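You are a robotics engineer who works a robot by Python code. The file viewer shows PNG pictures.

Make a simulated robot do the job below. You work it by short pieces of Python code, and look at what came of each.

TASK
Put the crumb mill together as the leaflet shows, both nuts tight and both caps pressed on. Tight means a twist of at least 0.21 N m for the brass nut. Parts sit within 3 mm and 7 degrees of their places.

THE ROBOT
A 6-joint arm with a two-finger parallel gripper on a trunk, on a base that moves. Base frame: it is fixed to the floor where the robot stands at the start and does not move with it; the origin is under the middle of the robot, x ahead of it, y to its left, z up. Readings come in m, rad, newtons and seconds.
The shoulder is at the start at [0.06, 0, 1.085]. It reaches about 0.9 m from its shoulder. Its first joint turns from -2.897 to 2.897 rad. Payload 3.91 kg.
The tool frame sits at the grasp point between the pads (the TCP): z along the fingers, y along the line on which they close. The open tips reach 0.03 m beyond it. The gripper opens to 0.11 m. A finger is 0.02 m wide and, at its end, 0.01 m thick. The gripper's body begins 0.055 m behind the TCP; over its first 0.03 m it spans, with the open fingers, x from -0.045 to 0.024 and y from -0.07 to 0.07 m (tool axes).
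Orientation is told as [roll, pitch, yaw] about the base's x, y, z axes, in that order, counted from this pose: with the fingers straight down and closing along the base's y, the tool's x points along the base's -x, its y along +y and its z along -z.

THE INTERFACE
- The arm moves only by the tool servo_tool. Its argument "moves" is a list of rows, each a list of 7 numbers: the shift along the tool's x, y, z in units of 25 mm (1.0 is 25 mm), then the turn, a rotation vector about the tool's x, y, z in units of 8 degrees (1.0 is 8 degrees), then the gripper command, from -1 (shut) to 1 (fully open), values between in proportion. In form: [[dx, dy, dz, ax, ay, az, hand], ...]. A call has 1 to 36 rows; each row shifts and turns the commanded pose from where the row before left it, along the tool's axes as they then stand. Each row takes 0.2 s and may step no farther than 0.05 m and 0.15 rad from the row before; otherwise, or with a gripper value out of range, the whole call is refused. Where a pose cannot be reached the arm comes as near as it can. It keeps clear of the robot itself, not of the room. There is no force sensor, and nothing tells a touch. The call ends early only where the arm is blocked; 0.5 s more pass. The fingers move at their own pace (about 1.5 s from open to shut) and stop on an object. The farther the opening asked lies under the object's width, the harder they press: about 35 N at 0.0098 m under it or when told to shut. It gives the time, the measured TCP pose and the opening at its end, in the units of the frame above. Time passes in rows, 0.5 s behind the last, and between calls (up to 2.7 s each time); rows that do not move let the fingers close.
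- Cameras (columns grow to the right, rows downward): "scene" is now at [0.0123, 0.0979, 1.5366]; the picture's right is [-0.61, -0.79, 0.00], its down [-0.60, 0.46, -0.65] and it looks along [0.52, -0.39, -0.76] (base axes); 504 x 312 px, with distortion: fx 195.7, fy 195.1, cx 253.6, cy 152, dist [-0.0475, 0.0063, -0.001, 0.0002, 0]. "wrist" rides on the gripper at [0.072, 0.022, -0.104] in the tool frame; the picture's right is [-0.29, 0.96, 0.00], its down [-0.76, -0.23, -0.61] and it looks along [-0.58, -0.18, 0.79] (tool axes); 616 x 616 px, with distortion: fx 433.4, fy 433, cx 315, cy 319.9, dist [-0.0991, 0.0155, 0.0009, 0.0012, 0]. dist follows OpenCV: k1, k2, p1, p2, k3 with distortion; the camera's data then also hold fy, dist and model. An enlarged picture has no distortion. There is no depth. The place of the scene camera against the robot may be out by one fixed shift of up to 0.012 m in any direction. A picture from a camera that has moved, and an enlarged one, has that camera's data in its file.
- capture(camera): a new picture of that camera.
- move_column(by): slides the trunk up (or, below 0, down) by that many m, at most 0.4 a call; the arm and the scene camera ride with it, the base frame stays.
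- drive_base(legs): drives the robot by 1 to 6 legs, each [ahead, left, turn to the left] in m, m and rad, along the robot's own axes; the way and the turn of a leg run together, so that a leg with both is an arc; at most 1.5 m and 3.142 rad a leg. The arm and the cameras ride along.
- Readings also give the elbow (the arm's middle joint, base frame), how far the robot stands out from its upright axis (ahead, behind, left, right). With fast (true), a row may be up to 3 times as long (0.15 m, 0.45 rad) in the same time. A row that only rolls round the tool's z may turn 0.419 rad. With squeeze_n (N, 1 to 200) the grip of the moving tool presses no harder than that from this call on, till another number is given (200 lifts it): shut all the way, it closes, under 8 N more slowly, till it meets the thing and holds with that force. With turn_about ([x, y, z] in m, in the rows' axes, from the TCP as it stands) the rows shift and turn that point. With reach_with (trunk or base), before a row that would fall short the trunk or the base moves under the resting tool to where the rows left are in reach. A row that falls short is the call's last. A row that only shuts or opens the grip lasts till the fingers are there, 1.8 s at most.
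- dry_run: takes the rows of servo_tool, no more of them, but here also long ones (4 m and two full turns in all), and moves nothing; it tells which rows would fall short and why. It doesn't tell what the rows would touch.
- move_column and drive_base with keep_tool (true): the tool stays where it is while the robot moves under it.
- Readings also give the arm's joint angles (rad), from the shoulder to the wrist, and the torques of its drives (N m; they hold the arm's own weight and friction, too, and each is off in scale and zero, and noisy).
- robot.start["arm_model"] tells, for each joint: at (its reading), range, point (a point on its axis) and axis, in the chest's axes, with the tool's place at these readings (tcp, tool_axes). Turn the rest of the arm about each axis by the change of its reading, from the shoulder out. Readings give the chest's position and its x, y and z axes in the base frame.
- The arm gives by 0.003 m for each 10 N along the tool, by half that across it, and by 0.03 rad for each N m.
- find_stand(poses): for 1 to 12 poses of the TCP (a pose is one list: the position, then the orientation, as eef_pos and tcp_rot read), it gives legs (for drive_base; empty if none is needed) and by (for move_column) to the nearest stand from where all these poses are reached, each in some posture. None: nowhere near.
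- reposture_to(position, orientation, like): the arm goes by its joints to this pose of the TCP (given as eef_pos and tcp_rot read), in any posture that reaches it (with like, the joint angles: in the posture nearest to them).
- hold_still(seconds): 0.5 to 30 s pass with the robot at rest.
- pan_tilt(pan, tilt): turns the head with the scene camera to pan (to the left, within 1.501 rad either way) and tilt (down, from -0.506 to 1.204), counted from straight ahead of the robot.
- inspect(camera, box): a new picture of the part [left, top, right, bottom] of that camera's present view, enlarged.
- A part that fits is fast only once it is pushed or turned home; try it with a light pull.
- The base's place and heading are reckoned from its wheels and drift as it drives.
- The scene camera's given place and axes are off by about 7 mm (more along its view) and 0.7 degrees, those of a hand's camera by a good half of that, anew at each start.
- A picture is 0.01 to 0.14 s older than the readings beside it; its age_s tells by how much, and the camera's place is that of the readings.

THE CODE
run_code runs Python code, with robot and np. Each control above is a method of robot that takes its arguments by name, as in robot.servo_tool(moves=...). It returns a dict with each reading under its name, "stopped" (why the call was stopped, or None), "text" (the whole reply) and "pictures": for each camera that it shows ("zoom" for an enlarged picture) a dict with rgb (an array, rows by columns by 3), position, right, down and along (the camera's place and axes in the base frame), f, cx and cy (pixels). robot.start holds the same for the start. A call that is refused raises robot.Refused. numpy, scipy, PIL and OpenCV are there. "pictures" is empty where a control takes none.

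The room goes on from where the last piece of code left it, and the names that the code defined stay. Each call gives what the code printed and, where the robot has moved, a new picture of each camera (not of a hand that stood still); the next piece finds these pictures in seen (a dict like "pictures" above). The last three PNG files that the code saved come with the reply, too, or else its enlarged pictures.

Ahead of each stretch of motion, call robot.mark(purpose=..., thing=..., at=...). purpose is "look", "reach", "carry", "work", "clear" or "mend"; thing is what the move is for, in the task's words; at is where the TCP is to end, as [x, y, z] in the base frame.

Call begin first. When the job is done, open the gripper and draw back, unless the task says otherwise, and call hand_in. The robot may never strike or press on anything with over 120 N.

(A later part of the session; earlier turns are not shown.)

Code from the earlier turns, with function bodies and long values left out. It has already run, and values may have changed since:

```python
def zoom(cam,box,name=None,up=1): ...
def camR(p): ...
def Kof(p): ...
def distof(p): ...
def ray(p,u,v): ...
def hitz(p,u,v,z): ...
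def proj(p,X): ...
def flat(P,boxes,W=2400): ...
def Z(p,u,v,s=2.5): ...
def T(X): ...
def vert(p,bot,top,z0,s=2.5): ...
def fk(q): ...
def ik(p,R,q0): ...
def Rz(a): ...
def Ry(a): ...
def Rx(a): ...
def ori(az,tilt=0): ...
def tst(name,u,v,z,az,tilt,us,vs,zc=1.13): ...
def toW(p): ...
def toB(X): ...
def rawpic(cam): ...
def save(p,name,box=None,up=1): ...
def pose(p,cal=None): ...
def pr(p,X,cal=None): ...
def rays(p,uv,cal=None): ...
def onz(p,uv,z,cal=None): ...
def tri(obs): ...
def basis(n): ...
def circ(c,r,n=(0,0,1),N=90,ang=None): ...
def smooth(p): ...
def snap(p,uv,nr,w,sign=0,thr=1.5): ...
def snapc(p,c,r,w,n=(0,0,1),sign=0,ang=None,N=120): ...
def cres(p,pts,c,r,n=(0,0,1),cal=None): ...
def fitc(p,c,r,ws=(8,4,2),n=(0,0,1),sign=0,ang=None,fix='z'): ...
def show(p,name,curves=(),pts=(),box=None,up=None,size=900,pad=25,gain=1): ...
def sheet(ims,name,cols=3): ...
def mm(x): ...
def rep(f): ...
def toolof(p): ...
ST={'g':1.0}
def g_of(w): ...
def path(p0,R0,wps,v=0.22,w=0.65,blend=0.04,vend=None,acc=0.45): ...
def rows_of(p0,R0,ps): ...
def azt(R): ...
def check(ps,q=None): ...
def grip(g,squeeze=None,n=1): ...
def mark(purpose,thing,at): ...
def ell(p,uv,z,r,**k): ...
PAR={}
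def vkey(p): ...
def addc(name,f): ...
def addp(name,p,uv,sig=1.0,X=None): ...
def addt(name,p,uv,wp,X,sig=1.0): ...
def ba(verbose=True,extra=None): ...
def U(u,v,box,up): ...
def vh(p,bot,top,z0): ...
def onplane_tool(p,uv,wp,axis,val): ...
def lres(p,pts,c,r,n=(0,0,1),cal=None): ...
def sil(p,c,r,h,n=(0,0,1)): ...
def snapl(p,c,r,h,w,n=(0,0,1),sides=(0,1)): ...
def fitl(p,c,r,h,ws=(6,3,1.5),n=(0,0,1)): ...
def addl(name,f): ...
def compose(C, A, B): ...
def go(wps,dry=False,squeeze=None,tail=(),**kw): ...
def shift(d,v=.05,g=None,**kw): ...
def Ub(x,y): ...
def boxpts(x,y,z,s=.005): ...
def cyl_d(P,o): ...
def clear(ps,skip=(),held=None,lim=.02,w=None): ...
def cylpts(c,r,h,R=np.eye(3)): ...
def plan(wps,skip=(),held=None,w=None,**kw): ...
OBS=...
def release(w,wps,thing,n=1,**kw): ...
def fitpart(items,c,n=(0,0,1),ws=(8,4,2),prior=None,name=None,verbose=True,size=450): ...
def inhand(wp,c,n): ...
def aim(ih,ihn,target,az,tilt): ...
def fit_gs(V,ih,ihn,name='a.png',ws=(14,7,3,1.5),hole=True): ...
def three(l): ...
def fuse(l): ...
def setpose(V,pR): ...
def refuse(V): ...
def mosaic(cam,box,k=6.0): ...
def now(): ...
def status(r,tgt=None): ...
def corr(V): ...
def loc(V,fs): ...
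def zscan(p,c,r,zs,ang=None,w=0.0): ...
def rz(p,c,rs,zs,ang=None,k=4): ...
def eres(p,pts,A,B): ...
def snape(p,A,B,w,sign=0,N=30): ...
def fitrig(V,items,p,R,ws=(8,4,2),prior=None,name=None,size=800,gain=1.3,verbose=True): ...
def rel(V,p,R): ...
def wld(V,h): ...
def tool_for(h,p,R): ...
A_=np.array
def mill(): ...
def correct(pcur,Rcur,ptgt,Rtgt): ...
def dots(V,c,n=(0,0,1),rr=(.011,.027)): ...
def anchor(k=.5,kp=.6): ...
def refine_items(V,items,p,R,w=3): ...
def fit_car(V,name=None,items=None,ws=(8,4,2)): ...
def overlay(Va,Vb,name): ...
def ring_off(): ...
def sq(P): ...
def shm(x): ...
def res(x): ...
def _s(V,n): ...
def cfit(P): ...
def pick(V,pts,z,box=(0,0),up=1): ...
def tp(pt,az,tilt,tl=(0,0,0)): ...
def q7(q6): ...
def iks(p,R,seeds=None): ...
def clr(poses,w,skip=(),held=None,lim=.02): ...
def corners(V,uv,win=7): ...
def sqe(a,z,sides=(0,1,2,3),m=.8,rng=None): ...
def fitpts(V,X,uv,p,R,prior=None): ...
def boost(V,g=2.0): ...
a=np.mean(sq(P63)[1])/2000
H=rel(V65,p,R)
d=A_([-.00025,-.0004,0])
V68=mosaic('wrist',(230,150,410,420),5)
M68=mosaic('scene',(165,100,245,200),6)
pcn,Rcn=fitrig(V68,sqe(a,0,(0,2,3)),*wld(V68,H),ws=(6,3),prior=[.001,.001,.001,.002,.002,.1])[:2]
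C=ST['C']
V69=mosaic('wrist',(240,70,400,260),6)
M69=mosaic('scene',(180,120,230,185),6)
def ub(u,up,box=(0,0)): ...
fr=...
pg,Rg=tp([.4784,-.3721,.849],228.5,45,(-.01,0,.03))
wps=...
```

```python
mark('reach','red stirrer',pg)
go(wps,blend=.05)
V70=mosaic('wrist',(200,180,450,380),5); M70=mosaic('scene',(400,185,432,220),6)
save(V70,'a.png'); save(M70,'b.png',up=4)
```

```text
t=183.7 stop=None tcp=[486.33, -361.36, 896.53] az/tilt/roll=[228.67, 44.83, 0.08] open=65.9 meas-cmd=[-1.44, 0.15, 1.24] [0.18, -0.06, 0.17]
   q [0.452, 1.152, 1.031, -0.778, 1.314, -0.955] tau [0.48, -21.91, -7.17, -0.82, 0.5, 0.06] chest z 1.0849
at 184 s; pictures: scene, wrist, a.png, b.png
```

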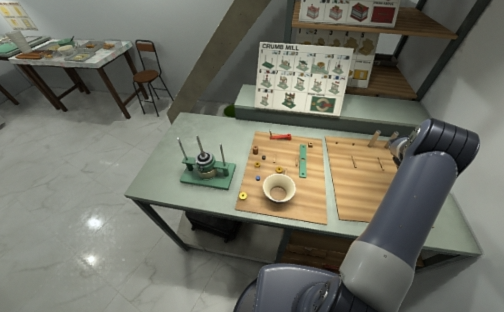

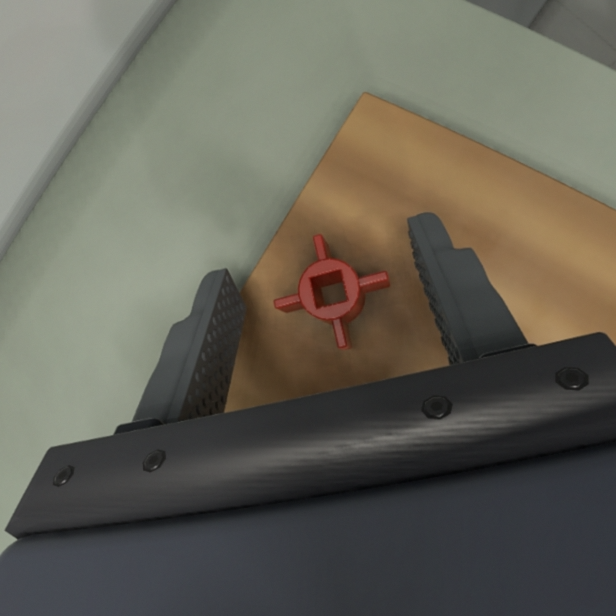

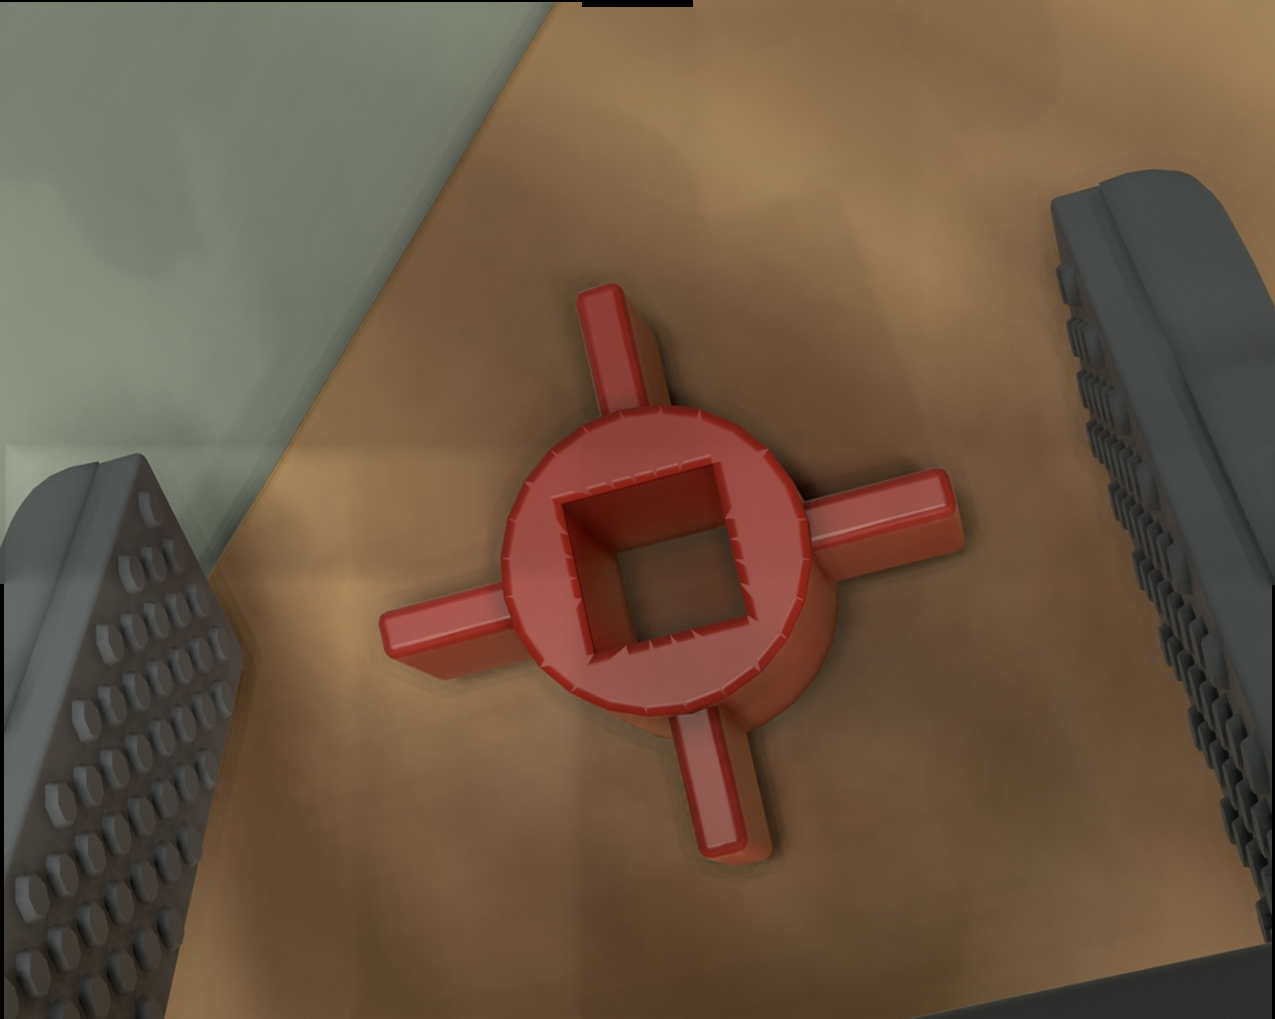

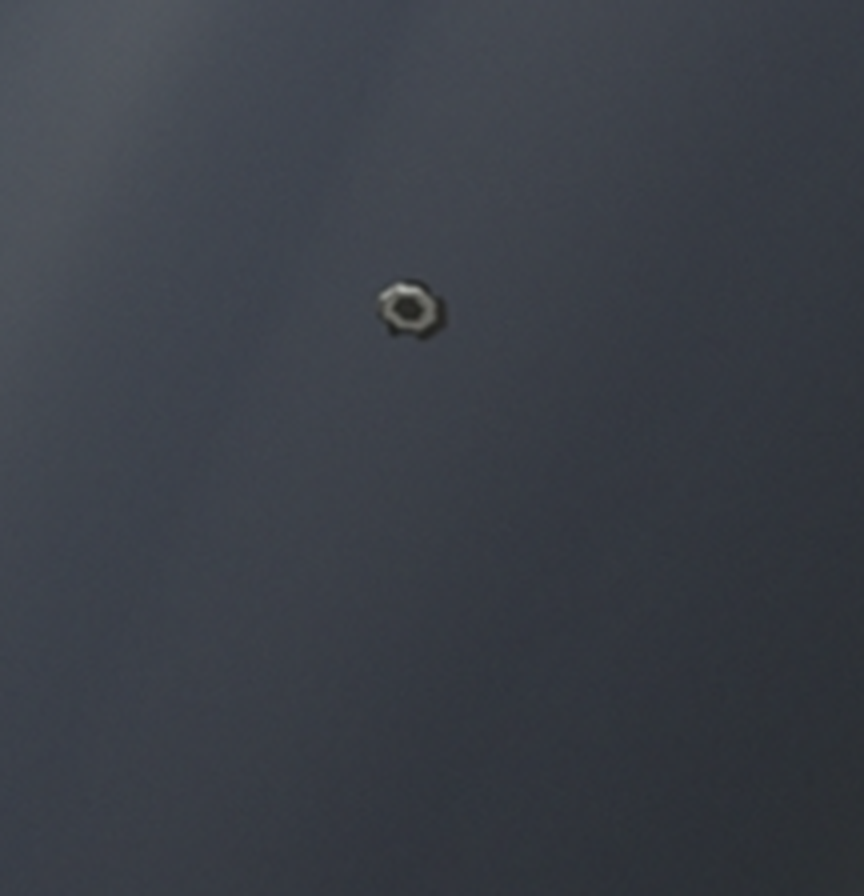

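```python
fo=fitc(V70,onz(V70,(657,561),.8668),.01196,ws=(8,4,2),fix='r'); print(mm(fo['c']))
zt=.8674
Pq=A_([onz(V70,u,zt-.0006) for u in [(562,504),(712,464),(749,617),(594,654)]]); print(sq(Pq))
for z in (.843,.845,.847): print(z,mm(onz(V70,(618,552),z)),mm(Pq[0]))
cr=Pq.mean(0)
for z in (.867,.865,.863,.861):
    T_=A_([onz(V70,u,z) for u in [(598,285),(949,490),(723,856),(382,636)]]); print(z,sq(T_))
top=onz(V70,(386,655),.864)
for z in (.845,.847,.849,.851): print(z,mm(onz(V70,(443,680),z)),mm(top))
```

```text
[477.24, -371.94, 867.7]
([477.25, -372.12, 866.8], array([12.01, 12.2 , 12.21, 12.03]), np.float64(-41.22))
0.843 [477.58, -381.22, 843.0] [477.8, -380.64, 866.8]
0.845 [477.65, -380.68, 845.0] [477.8, -380.64, 866.8]
0.847 [477.71, -380.14, 847.0] [477.8, -380.64, 866.8]
0.867 ([477.35, -371.5, 867.0], array([31.83, 32.  , 31.91, 32.07]), np.float64(3.69))
0.865 ([477.28, -372.0, 865.0], array([32.22, 32.4 , 32.31, 32.47]), np.float64(3.69))
0.863 ([477.2, -372.5, 863.0], array([32.62, 32.8 , 32.71, 32.87]), np.float64(3.69))
0.861 ([477.13, -373.01, 861.0], array([33.01, 33.2 , 33.11, 33.27]), np.float64(3.69))
0.845 [495.7, -386.9, 845.0] [495.52, -386.15, 864.0]
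0.847 [495.56, -386.29, 847.0] [495.52, -386.15, 864.0]
0.849 [495.43, -385.68, 849.0] [495.52, -386.15, 864.0]
0.851 [495.29, -385.07, 851.0] [495.52, -386.15, 864.0]
at 184 s; pictures: none, as the robot has not moved
```

```python
cr=A_([.47725,-.37205,.8674]); yr=-41.3
tpos,tR=toolof(V70)
d=A_([cr[0],cr[1],.8485])-tR@A_([-.01,-.0003,.03])-tpos; print(mm(d))
C=ST['C']
go([(C[0]+d*[1,1,.4],C[1],g_of(.06),.05),(C[0]+d,C[1],g_of(.055),.04)],blend=.003)
V71=mosaic('wrist',(220,190,440,380),5)
ar=.00605; hr=.0224
RED=[('c',A_([0,0,-.0006]),.01196,0,None)]+sqe(ar,-.0006,(3,),m=.7)
def vane_items():
    out=[]
    for k in range(4):
        R=Rz(90*k); out.append(('e',R@A_([.0228,-.001,-.0034]),R@A_([.0228,.001,-.0034]),0))
    return out
fo=fitc(V71,cr-[0,0,.0006],.01196,ws=(14,8,4,2),fix='r'); print(mm(fo['c']),mm(rel(V71,fo['c'],np.eye(3))[0]))
t_,R_=toolof(V71); print('corner rel',mm(Rz(228.7).T@(t_+R_@A_([-.01,0,.03])-fo['c'])),azt(R_))
save(V71,'a.png')
```

```text
[0.01, 0.04, -19.7]
t=184.7 stop=None tcp=[487.3, -360.73, 875.82] az/tilt/roll=[228.53, 45.23, -0.13] open=55.4 meas-cmd=[-0.48, 0.74, 0.24] [-0.26, 0.06, 0.03]
   q [0.449, 1.196, 1.018, -0.789, 1.299, -0.925] tau [1.44, -20.83, -7.15, -0.67, 0.33, -0.05] chest z 1.085
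[477.4, -372.67, 867.33] [4.89, -0.47, 16.98]
corner rel [-1.25, -0.42, -19.74] (np.float64(228.53), np.float64(45.23), np.float64(-0.13))
at 185 s; pictures: scene, wrist, a.png
```

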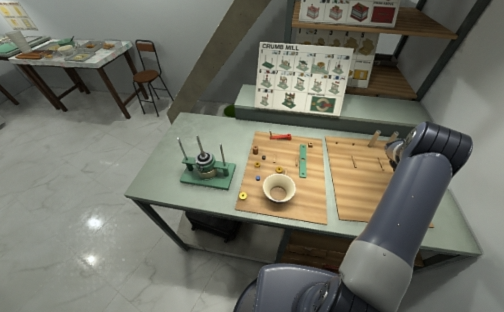

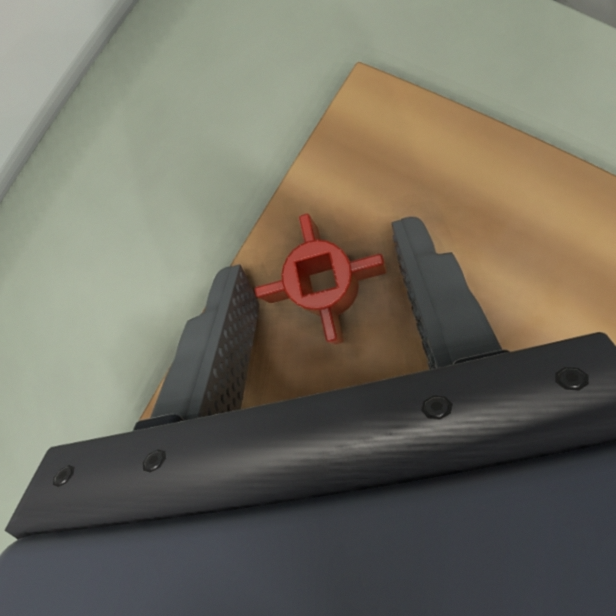

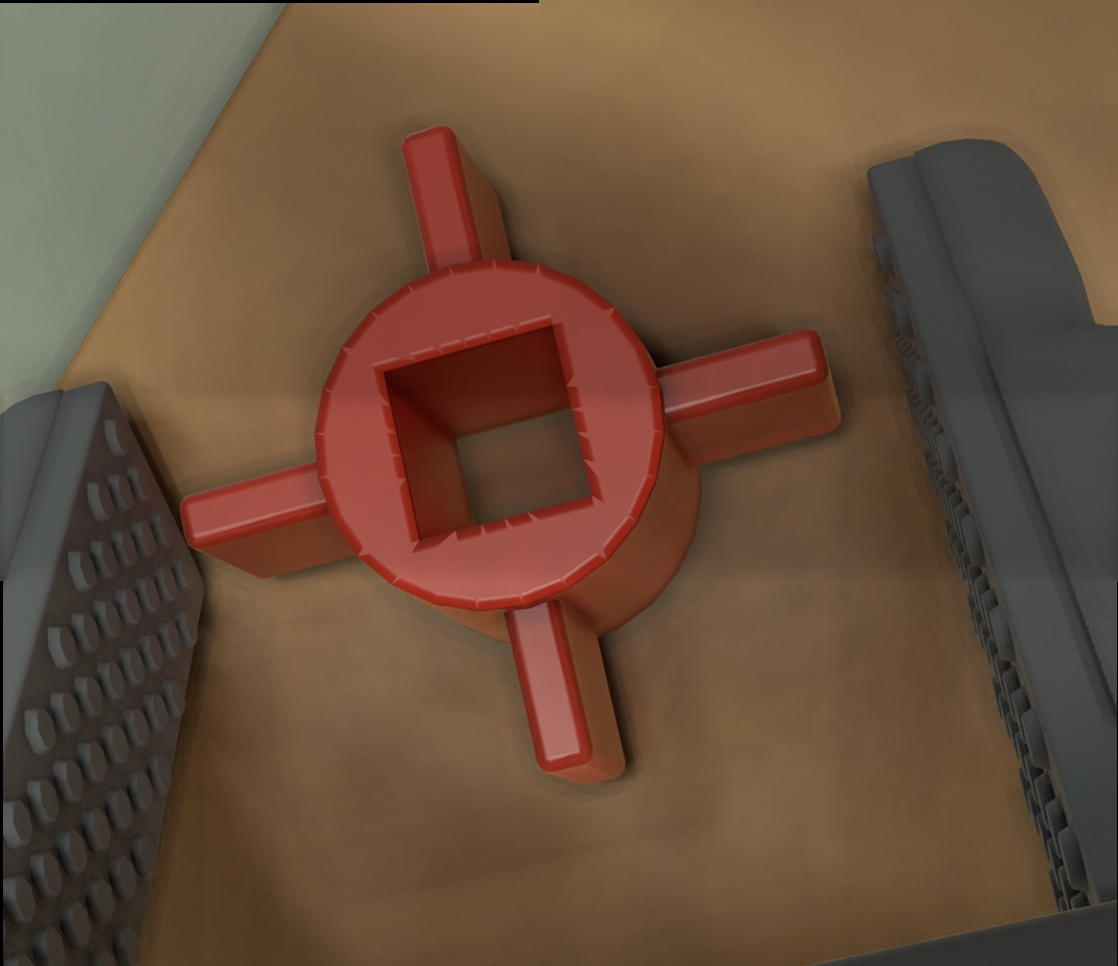

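```python
grip(g_of(.0425))
V72=mosaic('wrist',(220,190,440,380),5)
overlay(V71,V72,'a.png')
RED=[('c',A_([0,0,-.0006]),.01196,0,None)]+sqe(ar,-.0006,(2,3),m=.7)+sqe(ar,-hr+.0006,(2,3),rng={2:(-.3,.8),3:(-.8,.3)})
p,R=fitrig(V72,RED,A_([.4774,-.3727,.8679]),Rz(yr),ws=(8,4,2),name='b.png')[:2]
H=rel(V72,p,R); print(mm(H[0]))
```

```text
t=185.2 stop=None tcp=[487.18, -361.21, 876.95] az/tilt/roll=[228.63, 44.88, -0.41] open=45.3 meas-cmd=[-0.6, 0.26, 1.36] [-0.19, -0.39, 0.13]
   q [0.45, 1.19, 1.023, -0.787, 1.29, -0.923] tau [1.0, -22.17, -6.47, -0.81, 0.51, 0.05] chest z 1.0849
rig [477.41, -372.82, 868.96] yaw -41.10 lean [-0.15 -0.62] [(64, 0.67, 0.3), (29, 0.97, 0.1), (30, 1.0, 0.0), (23, 0.87, 0.0)]
[5.12, -0.28, 16.37]
at 185 s; pictures: scene, wrist, a.png, b.png
```

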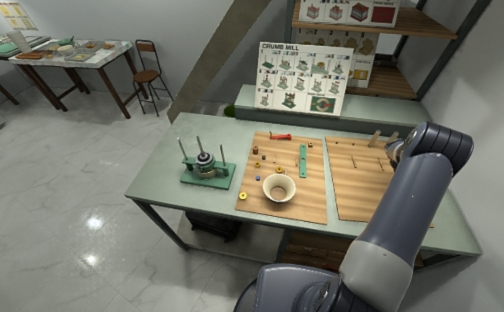

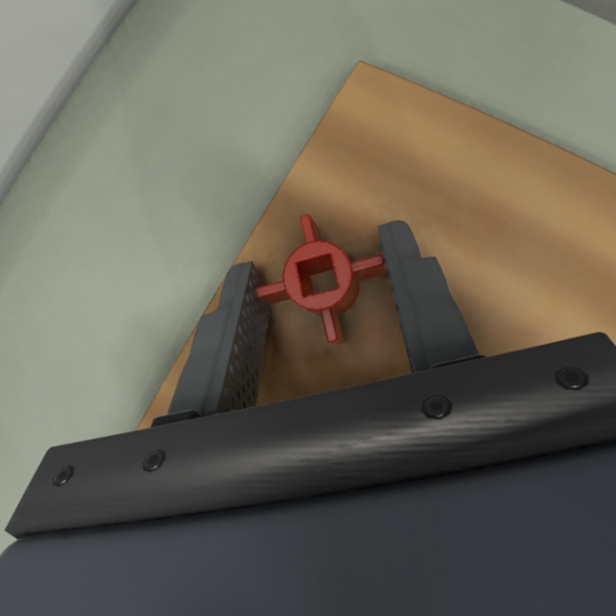

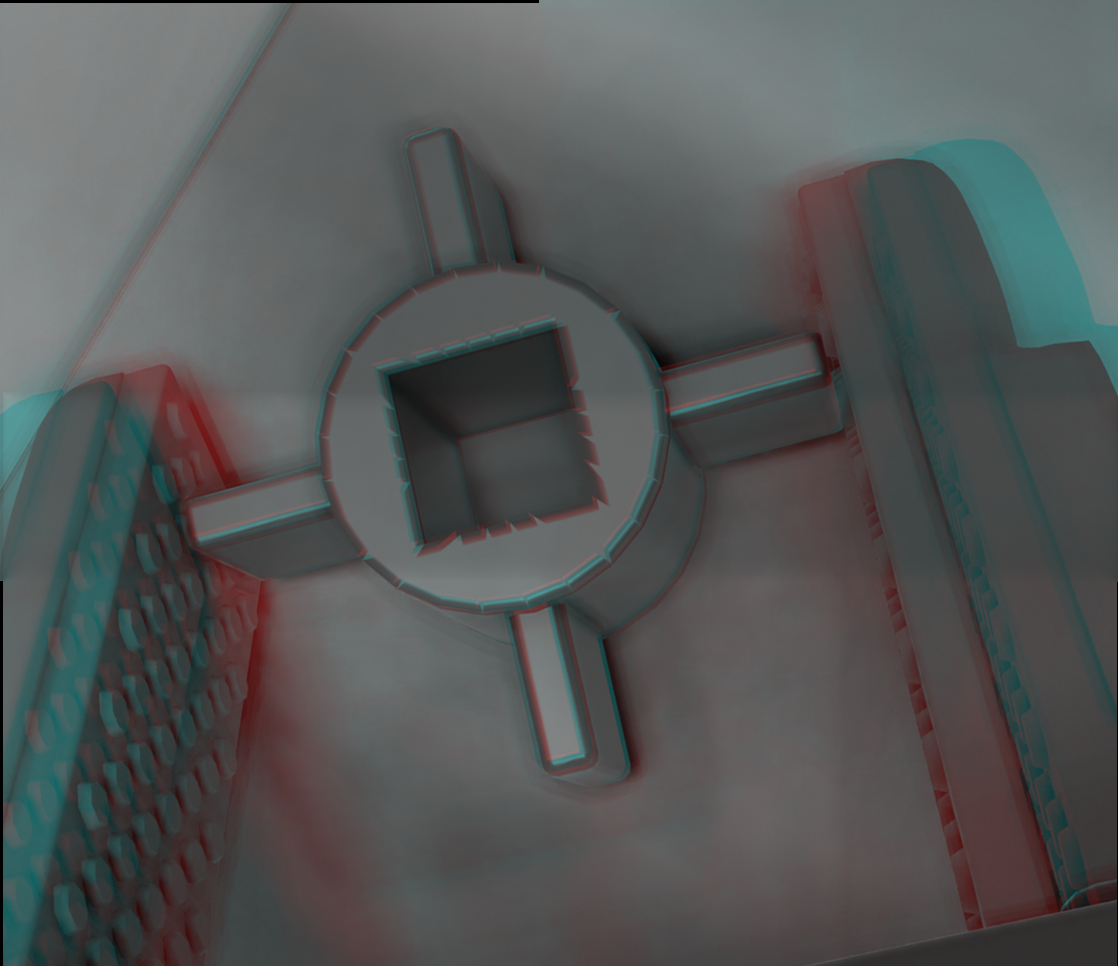

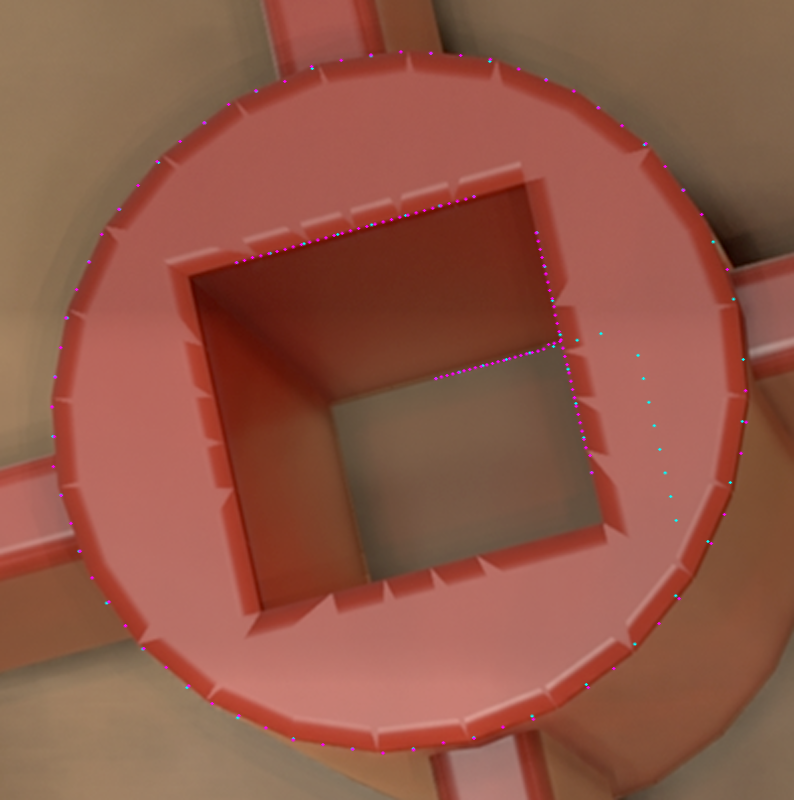

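```python
RED=[('c',A_([0,0,-.0006]),.01196,0,None)]+sqe(ar,-.0006,m=.7)+sqe(ar,-hr+.0006,(0,3),rng={0:(-.85,.0),3:(-.1,.85)})
p,R=fitrig(V72,RED,p,R,ws=(4,2))[:2]
H=rel(V72,p,R); print(mm(H[0]))
tgt=tool_for(H,[.4749,.4547,1.0735+hr+.008],Rz(90.3)); print(mm(tgt[0]),azt(tgt[1]))
OBS.pop('red',None)
anchor(kp=.5); C=ST['C']
held=cylpts(H[0],.023,-.0224,H[1])
wps=[(C[0]+[0,0,.045],C[1],None,.15),(A_([.58,-.1,1.02]),ori(275,45),None),(A_([.50,.30,1.125]),ori(340,45),None),(tgt[0]+[0,-.02,.012],tgt[1],None),(tgt[0],tgt[1],None,.08)]
plan(wps,held=held,w=.046,blend=.05)
```

```text
rig [477.35, -372.98, 868.48] yaw -41.13 lean [-0.34 -0.55] [(55, 0.65, 0.6), (30, 1.0, 0.2), (27, 1.0, 0.0), (27, 1.0, 0.3), (30, 1.0, 0.1), (30, 1.0, 0.0), (30, 1.0, -0.0)]
[4.88, -0.34, 16.82]
[459.48, 454.27, 1112.2] (np.float64(0.07), np.float64(45.52), np.float64(-0.53))
25 rows
[[ 0.45  1.17  1.03 -0.78  1.3  -0.94  0.    0.02]
 [ 0.41  1.07  1.09 -0.79  1.32 -0.98  0.    0.06]
 [ 0.25  0.95  1.24 -0.82  1.26 -1.    0.    0.08]
 [ 0.09  0.86  1.32 -0.85  1.22 -1.06  0.    0.08]
 [-0.06  0.78  1.35 -0.86  1.2  -1.14  0.    0.08]
 [-0.22  0.69  1.44 -0.88  1.16 -1.19  0.    0.08]
 [-0.39  0.6   1.51 -0.89  1.13 -1.23  0.    0.09]
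 [-0.56  0.54  1.53 -0.89  1.11 -1.31  0.    0.08]
 [-0.71  0.52  1.49 -0.88  1.1  -1.41  0.    0.07]
 [-0.84  0.52  1.42 -0.86  1.07 -1.53  0.    0.06]
 [-0.96  0.57  1.34 -0.85  1.03 -1.62  0.    0.06]
 [-1.04  0.63  1.25 -0.83  0.98 -1.7   0.    0.04]
 [-1.07  0.68  1.19 -0.84  0.99 -1.69  0.    0.02]] max err/step 0.0 0.09
every row is in reach
clearance mm: {'table/held': (11.4, 0.0), 'table/finger': (14.1, 0.0), 'shaft/held': (15.0, 0.97), 'shaft/finger': (17.4, 0.97)}
at 185 s; pictures: scene, wrist
```

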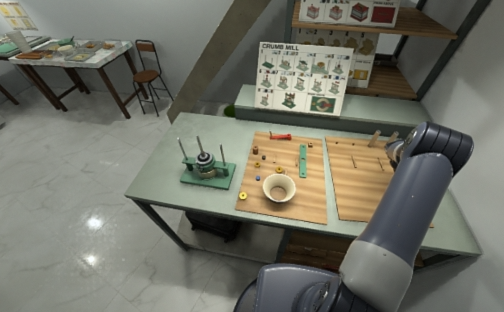

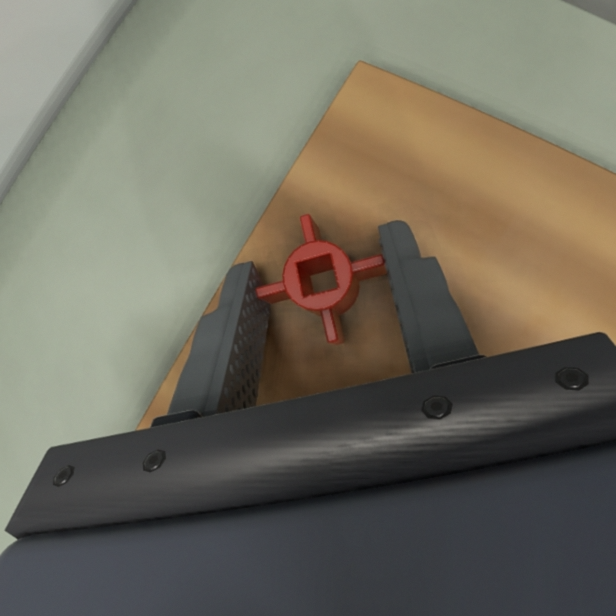

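```python
H=rel(V72,p,Rz(-41.13))
tgt=tool_for(H,[.4749,.4547,1.0735+hr+.008],Rz(90.3)); print(mm(tgt[0]),azt(tgt[1]))
wps=[(C[0]+[0,0,.045],C[1],None,.15),(A_([.58,-.1,1.02]),ori(275,45),None),(A_([.50,.30,1.125]),ori(340,45),None),(tgt[0]+[0,-.02,.012],tgt[1],None),(tgt[0],tgt[1],None,.08)]
mark('carry','red stirrer',tgt[0]-[0,0,.12])
go(wps,blend=.05)
V73=mosaic('wrist',(100,170,560,400),3.5); V73z=mosaic('wrist',(240,200,400,360),6); M73=mosaic('scene',(165,100,245,200),6)
save(V73,'a.png'); save(M73,'b.png',up=1.6); save(V73z,'c.png')
```

```text
[459.57, 454.29, 1112.37] (np.float64(0.06), np.float64(44.88), np.float64(-0.41))
t=191.3 stop=None tcp=[461.82, 454.48, 1113.48] az/tilt/roll=[359.78, 44.72, -0.42] open=45.3 meas-cmd=[2.25, 0.2, 1.11] [0.0, 0.16, -0.28]
   q [-1.056, 0.684, 1.18, -0.813, 1.0, -1.719] tau [1.51, -18.12, -9.45, -1.0, -0.25, -0.01] chest z 1.0834
at 191 s; pictures: scene, wrist, a.png, b.png, c.png
```

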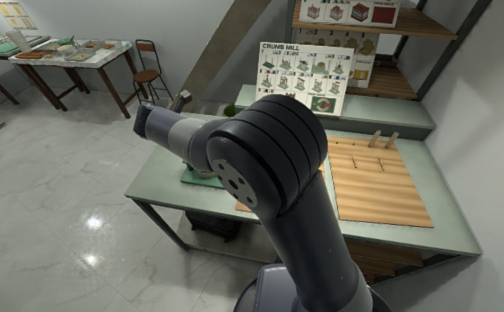

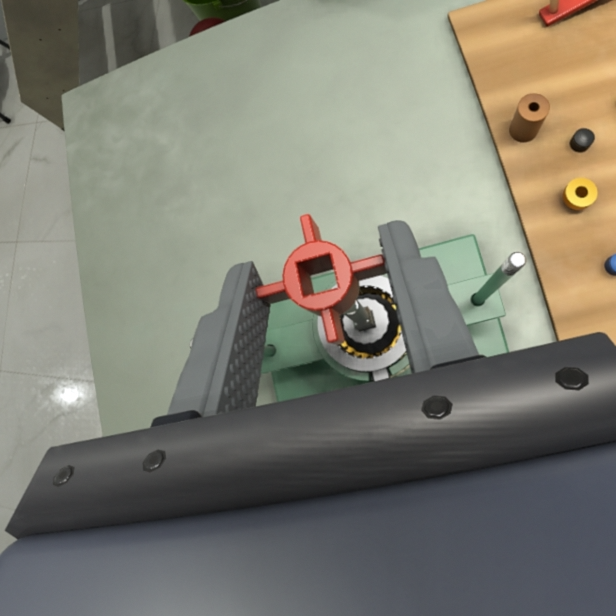

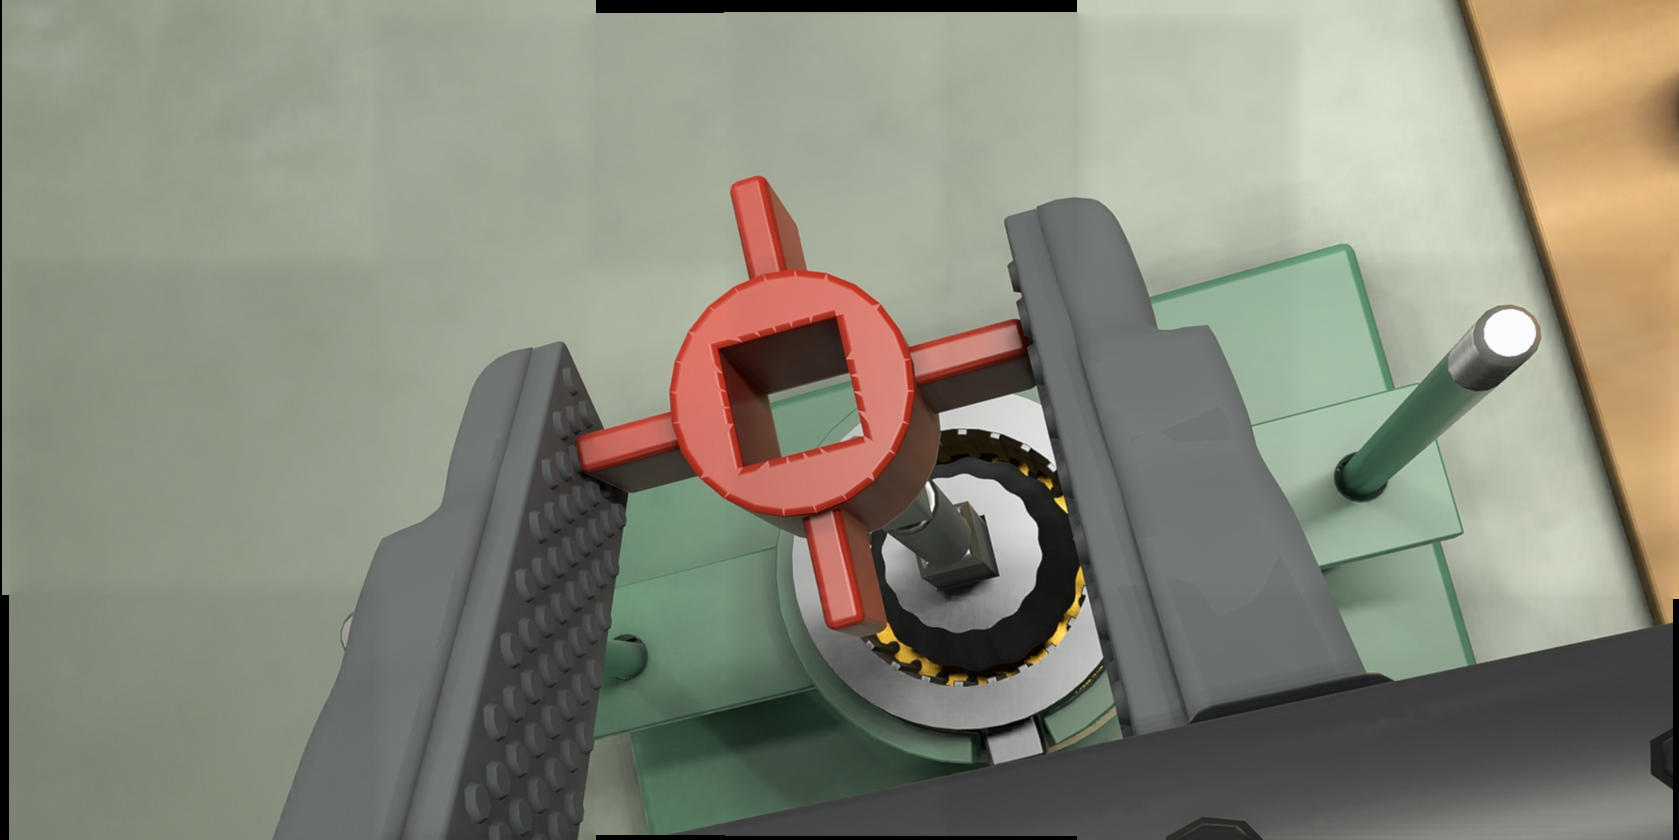

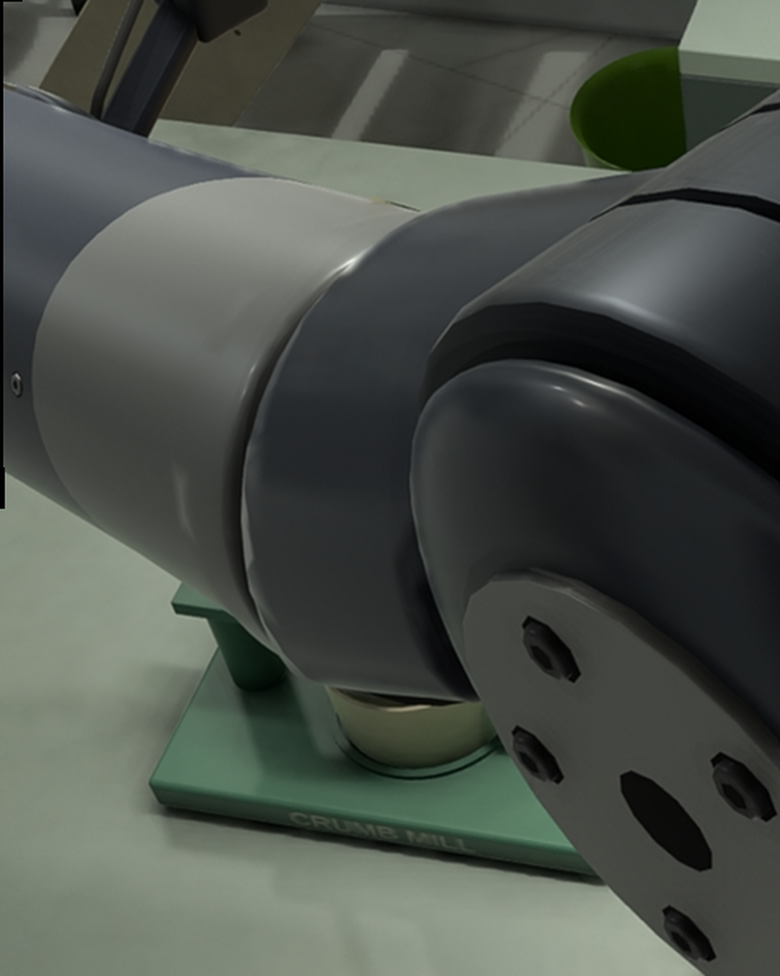

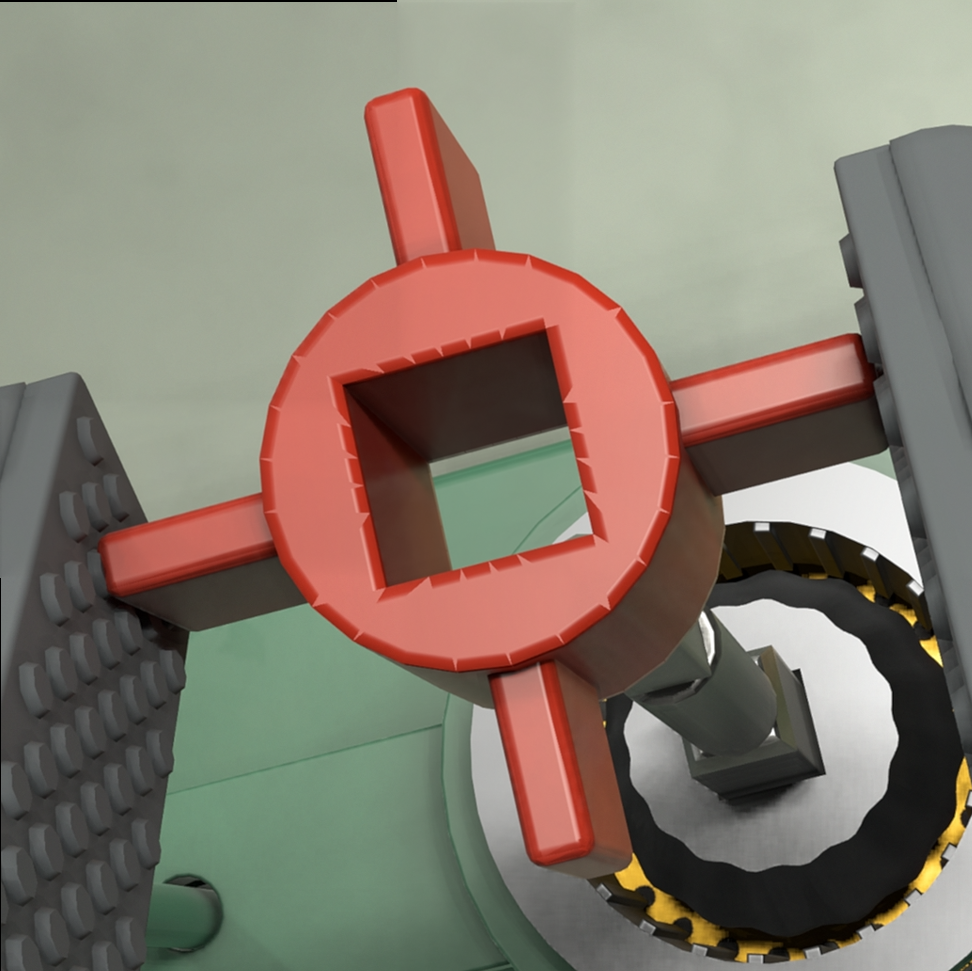

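```python
pr_,Rr_=fitrig(V73z,RED,*wld(V73z,H),ws=(6,3,2))[:2]
ftR=fitc(V73,onz(V73,(1510,332),1.04338),.00297,ws=(8,4,2)); print('tipR',mm(ftR['c']),ftR['r'])
fR=fitl(V73,np.r_[ftR['c'][:2],.93],.00394,np.linspace(0,.085,30)); print('rodR',mm(fR['c']))
fr=fitc(V73,A_([.4748,.4549,.9538]),.03305,ws=(14,8,3),ang=np.r_[np.linspace(95,125,15),np.linspace(150,200,30),np.linspace(320,345,20)]); print('ring',mm(fr['c']),fr['r'])
fcn=fitc(V73z,A_([.4745,.4547,.9612]),.0146,ws=(14,8,5),ang=np.linspace(100,350,80)); print('cone',mm(fcn['c']),fcn['r'])
show(V73,'a.png',curves=[circ(fr['c'],fr['r']),circ(ftR['c'],.003),circ(PAR['tipL'][:3]+ftR['c']-PAR['tipR'][:3],.004),circ(fcn['c'],fcn['r']),circ(np.r_[fcn['c'][:2],1.0355],.005)],size=1700)
```

```text
rig [477.14, 454.83, 1104.79] yaw 90.13 lean [0.73 0.1 ] [(54, 0.63, 0.8), (30, 1.0, 0.3), (29, 1.0, 0.2), (30, 1.0, 0.2), (30, 1.0, 0.2), (30, 0.9, 0.0), (30, 1.0, 0.0)]
tipR [476.1, 374.41, 1043.38] 0.0030150730981451743
rodR [476.01, 374.35, 930.0]
ring [475.59, 454.54, 953.8] 0.03298927473302383
cone [475.27, 453.61, 961.2] 0.014710226457629056
at 191 s; pictures: a.png
```

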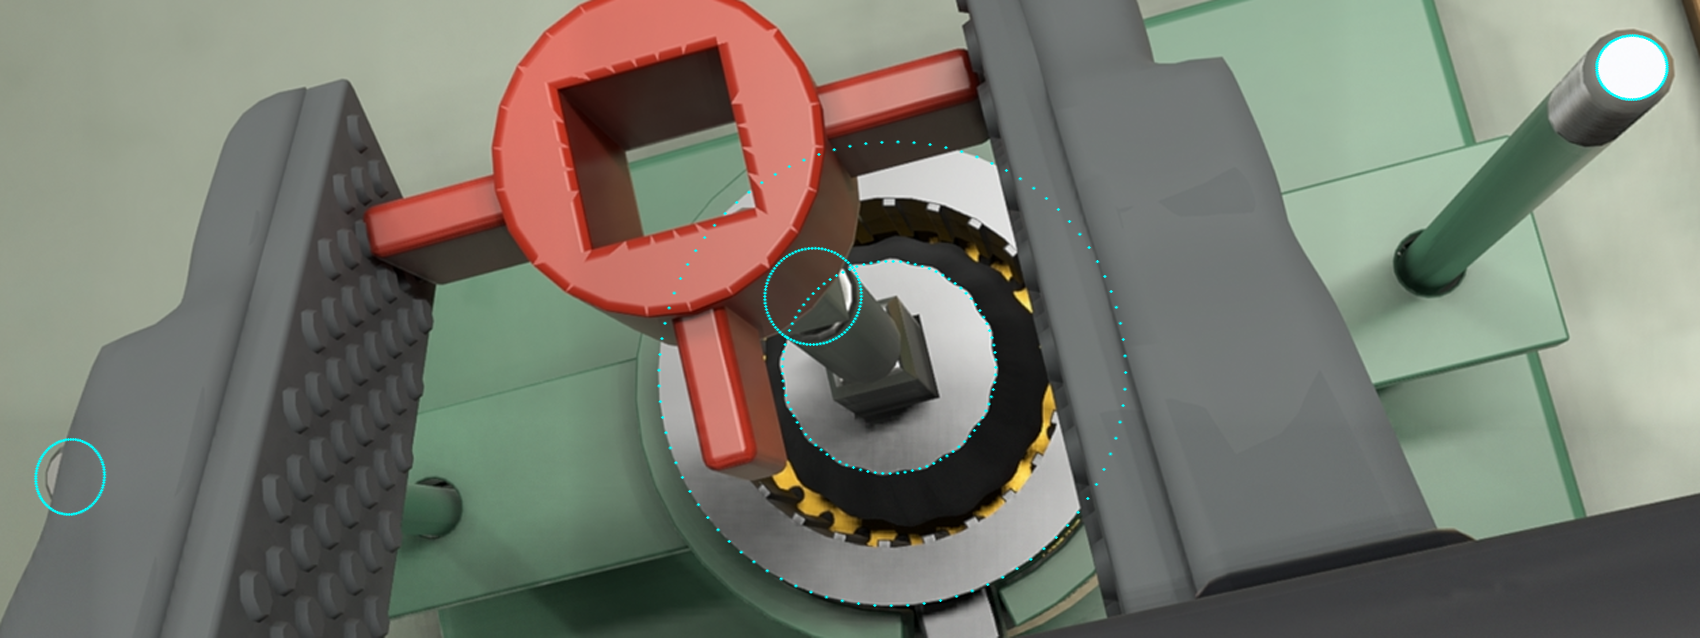

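```python
C=ST['C']; d=A_([-.0016,-.0007,0])
go([(C[0]+d+[0,0,-.006],C[1],None,.04),(C[0]+d+[0,0,-.036],C[1],None,.045)],blend=.003)
V74=mosaic('wrist',(240,200,400,360),6)
save(V74,'a.png')
pr_,Rr_=fitrig(V74,RED[:5],*wld(V74,H),ws=(6,3,2),prior=[.001,.001,.001,.002,.002,.1])[:2]
```

```text
t=192.7 stop=None tcp=[459.7, 453.16, 1076.91] az/tilt/roll=[359.78, 44.72, -0.42] open=45.3 meas-cmd=[1.72, -0.43, 0.54] [0.01, 0.16, -0.28]
   q [-1.058, 0.721, 1.236, -0.86, 0.939, -1.634] tau [0.92, -18.96, -9.49, -0.83, -0.15, 0.03] chest z 1.0834
rig [475.09, 453.54, 1068.01] yaw 90.17 lean [ 0.19 -0.03] [(57, 0.54, 0.7), (30, 1.0, 0.1), (30, 1.0, 0.4), (29, 1.0, 0.2), (30, 1.0, 0.7)]
at 193 s; pictures: scene, wrist, a.png
```

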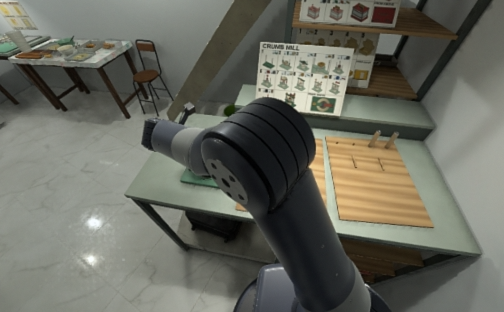

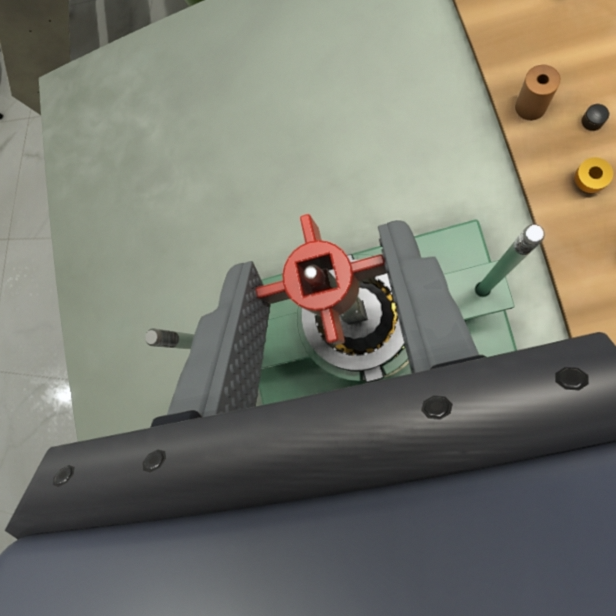

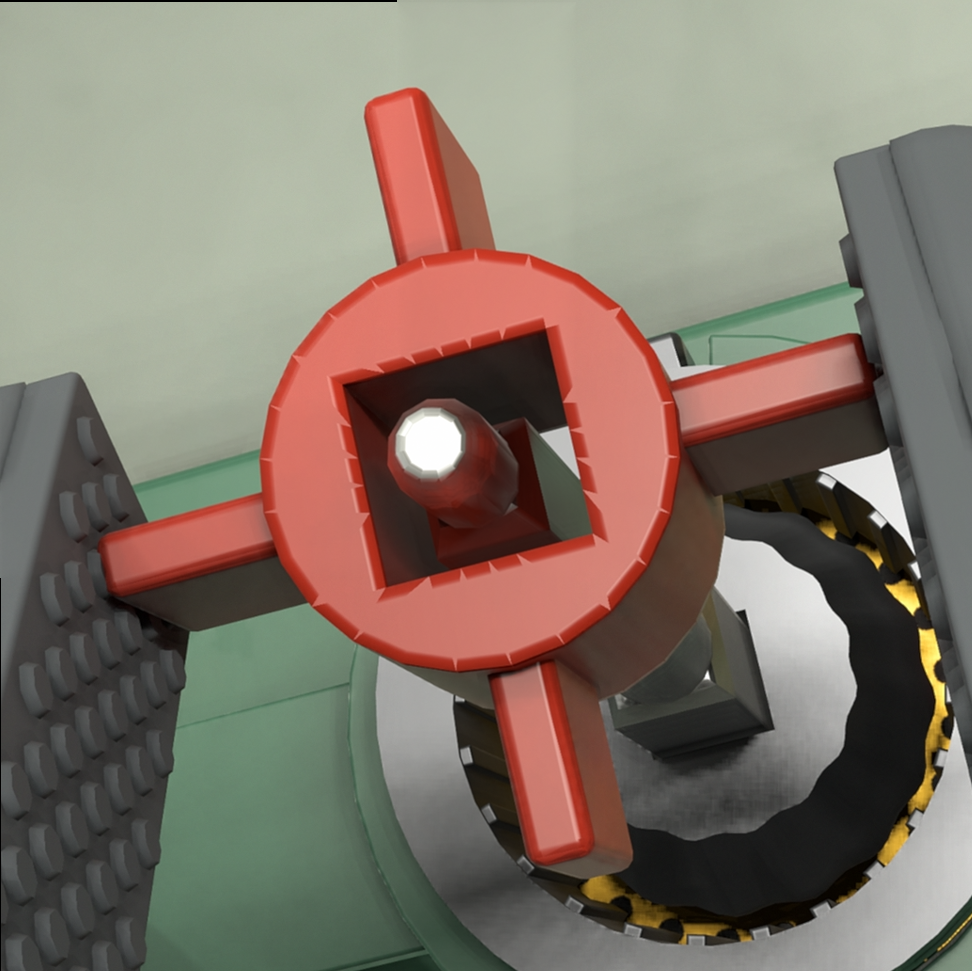

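```python
V74b=mosaic('wrist',(130,210,560,360),3)
fL_=fitc(V74b,PAR['tipL'][:3],.00297,ws=(10,6,3,2)); fR_=fitc(V74b,PAR['tipR'][:3],.00297,ws=(10,6,3,2)); print(mm(fL_['c']),mm(fR_['c']),np.linalg.norm(fL_['c']-fR_['c']))
tip=onz(V74,(430,443),1.073); print('tip',mm(tip),mm(tip-pr_))
fcn=fitc(V74,A_([.4750,.4540,.9612]),.0147,ws=(14,8,5),ang=np.linspace(170,330,60)); print('cone',mm(fcn['c']),fcn['r'])
print('sq corners',[mm(onz(V74,u,.9612)) for u in ((655,758),(773,730),(746,611))])
```

```text
[473.94, 534.24, 1043.38] [475.6, 374.9, 1043.38] 0.15935540629931594
tip [474.94, 454.31, 1073.0] [-0.15, 0.78, 4.99]
cone [474.8, 453.81, 961.2] 0.01465010357825074
sq corners [[468.91, 459.68, 961.2], [468.85, 448.1, 961.2], [480.61, 447.99, 961.2]]
at 193 s; pictures: 930_zoom.png, 931_zoom.png, 932_zoom.png
```

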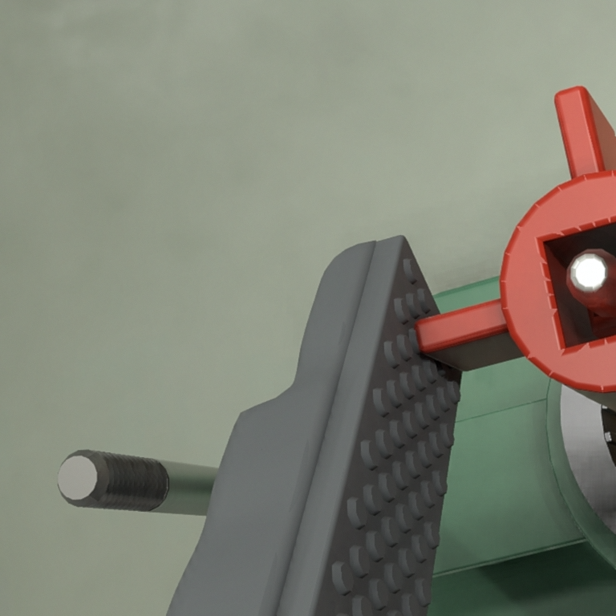

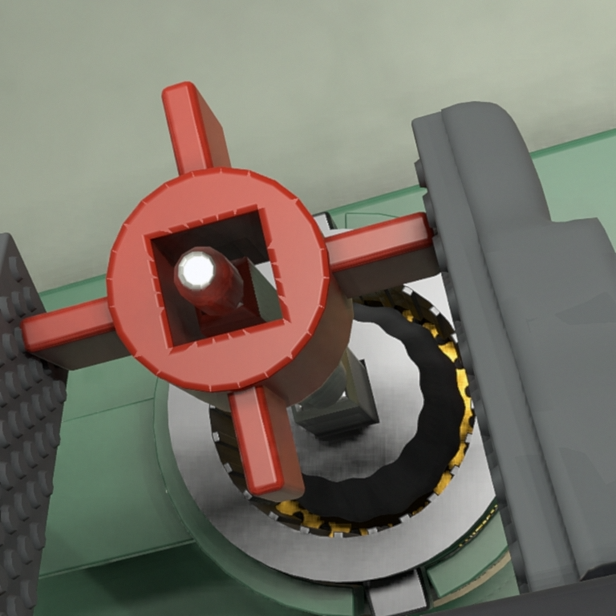

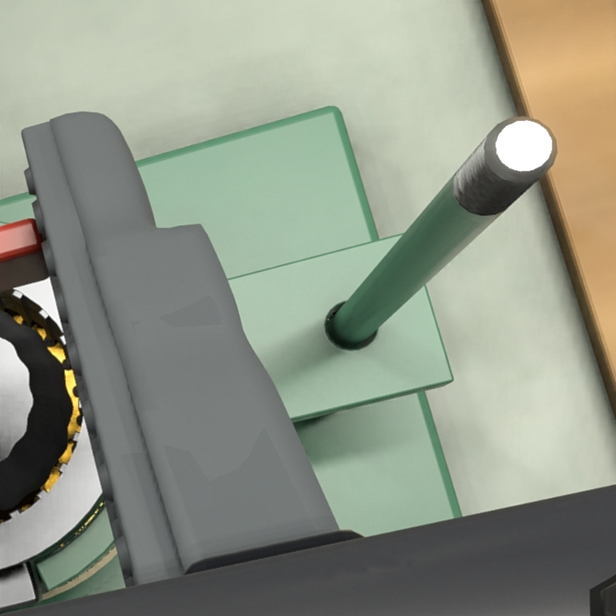

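```python
C=ST['C']; d=A_([-.0002,.00045,0])
wps=[(C[0]+d+[0,0,-.004],C[1],None,.03),(C[0]+d+[0,0,-.052],C[1],None,.055),(C[0]+d+[0,0,-.0835],C[1],None,.03)]
ps=path(*C,wps,blend=.003); clear(ps,w=.046)
go(wps,blend=.003)
V75=mosaic('wrist',(220,160,420,370),5)
save(V75,'a.png'); overlay(V74,V75,'b.png')
```

```text
clearance mm: {'coneM/finger': (7.9, 0.91), 'ringM/finger': (9.3, 0.91), 'shaft/finger': (16.1, 0.0)}
t=195.3 stop=None tcp=[459.61, 453.15, 992.48] az/tilt/roll=[359.82, 44.77, -0.4] open=45.3 meas-cmd=[1.84, -0.89, -0.39] [-0.01, 0.12, -0.24]
   q [-1.058, 0.846, 1.304, -0.988, 0.822, -1.435] tau [0.71, -18.98, -7.96, -0.63, 0.17, -0.05] chest z 1.0834
at 195 s; pictures: scene, wrist, a.png, b.png
```

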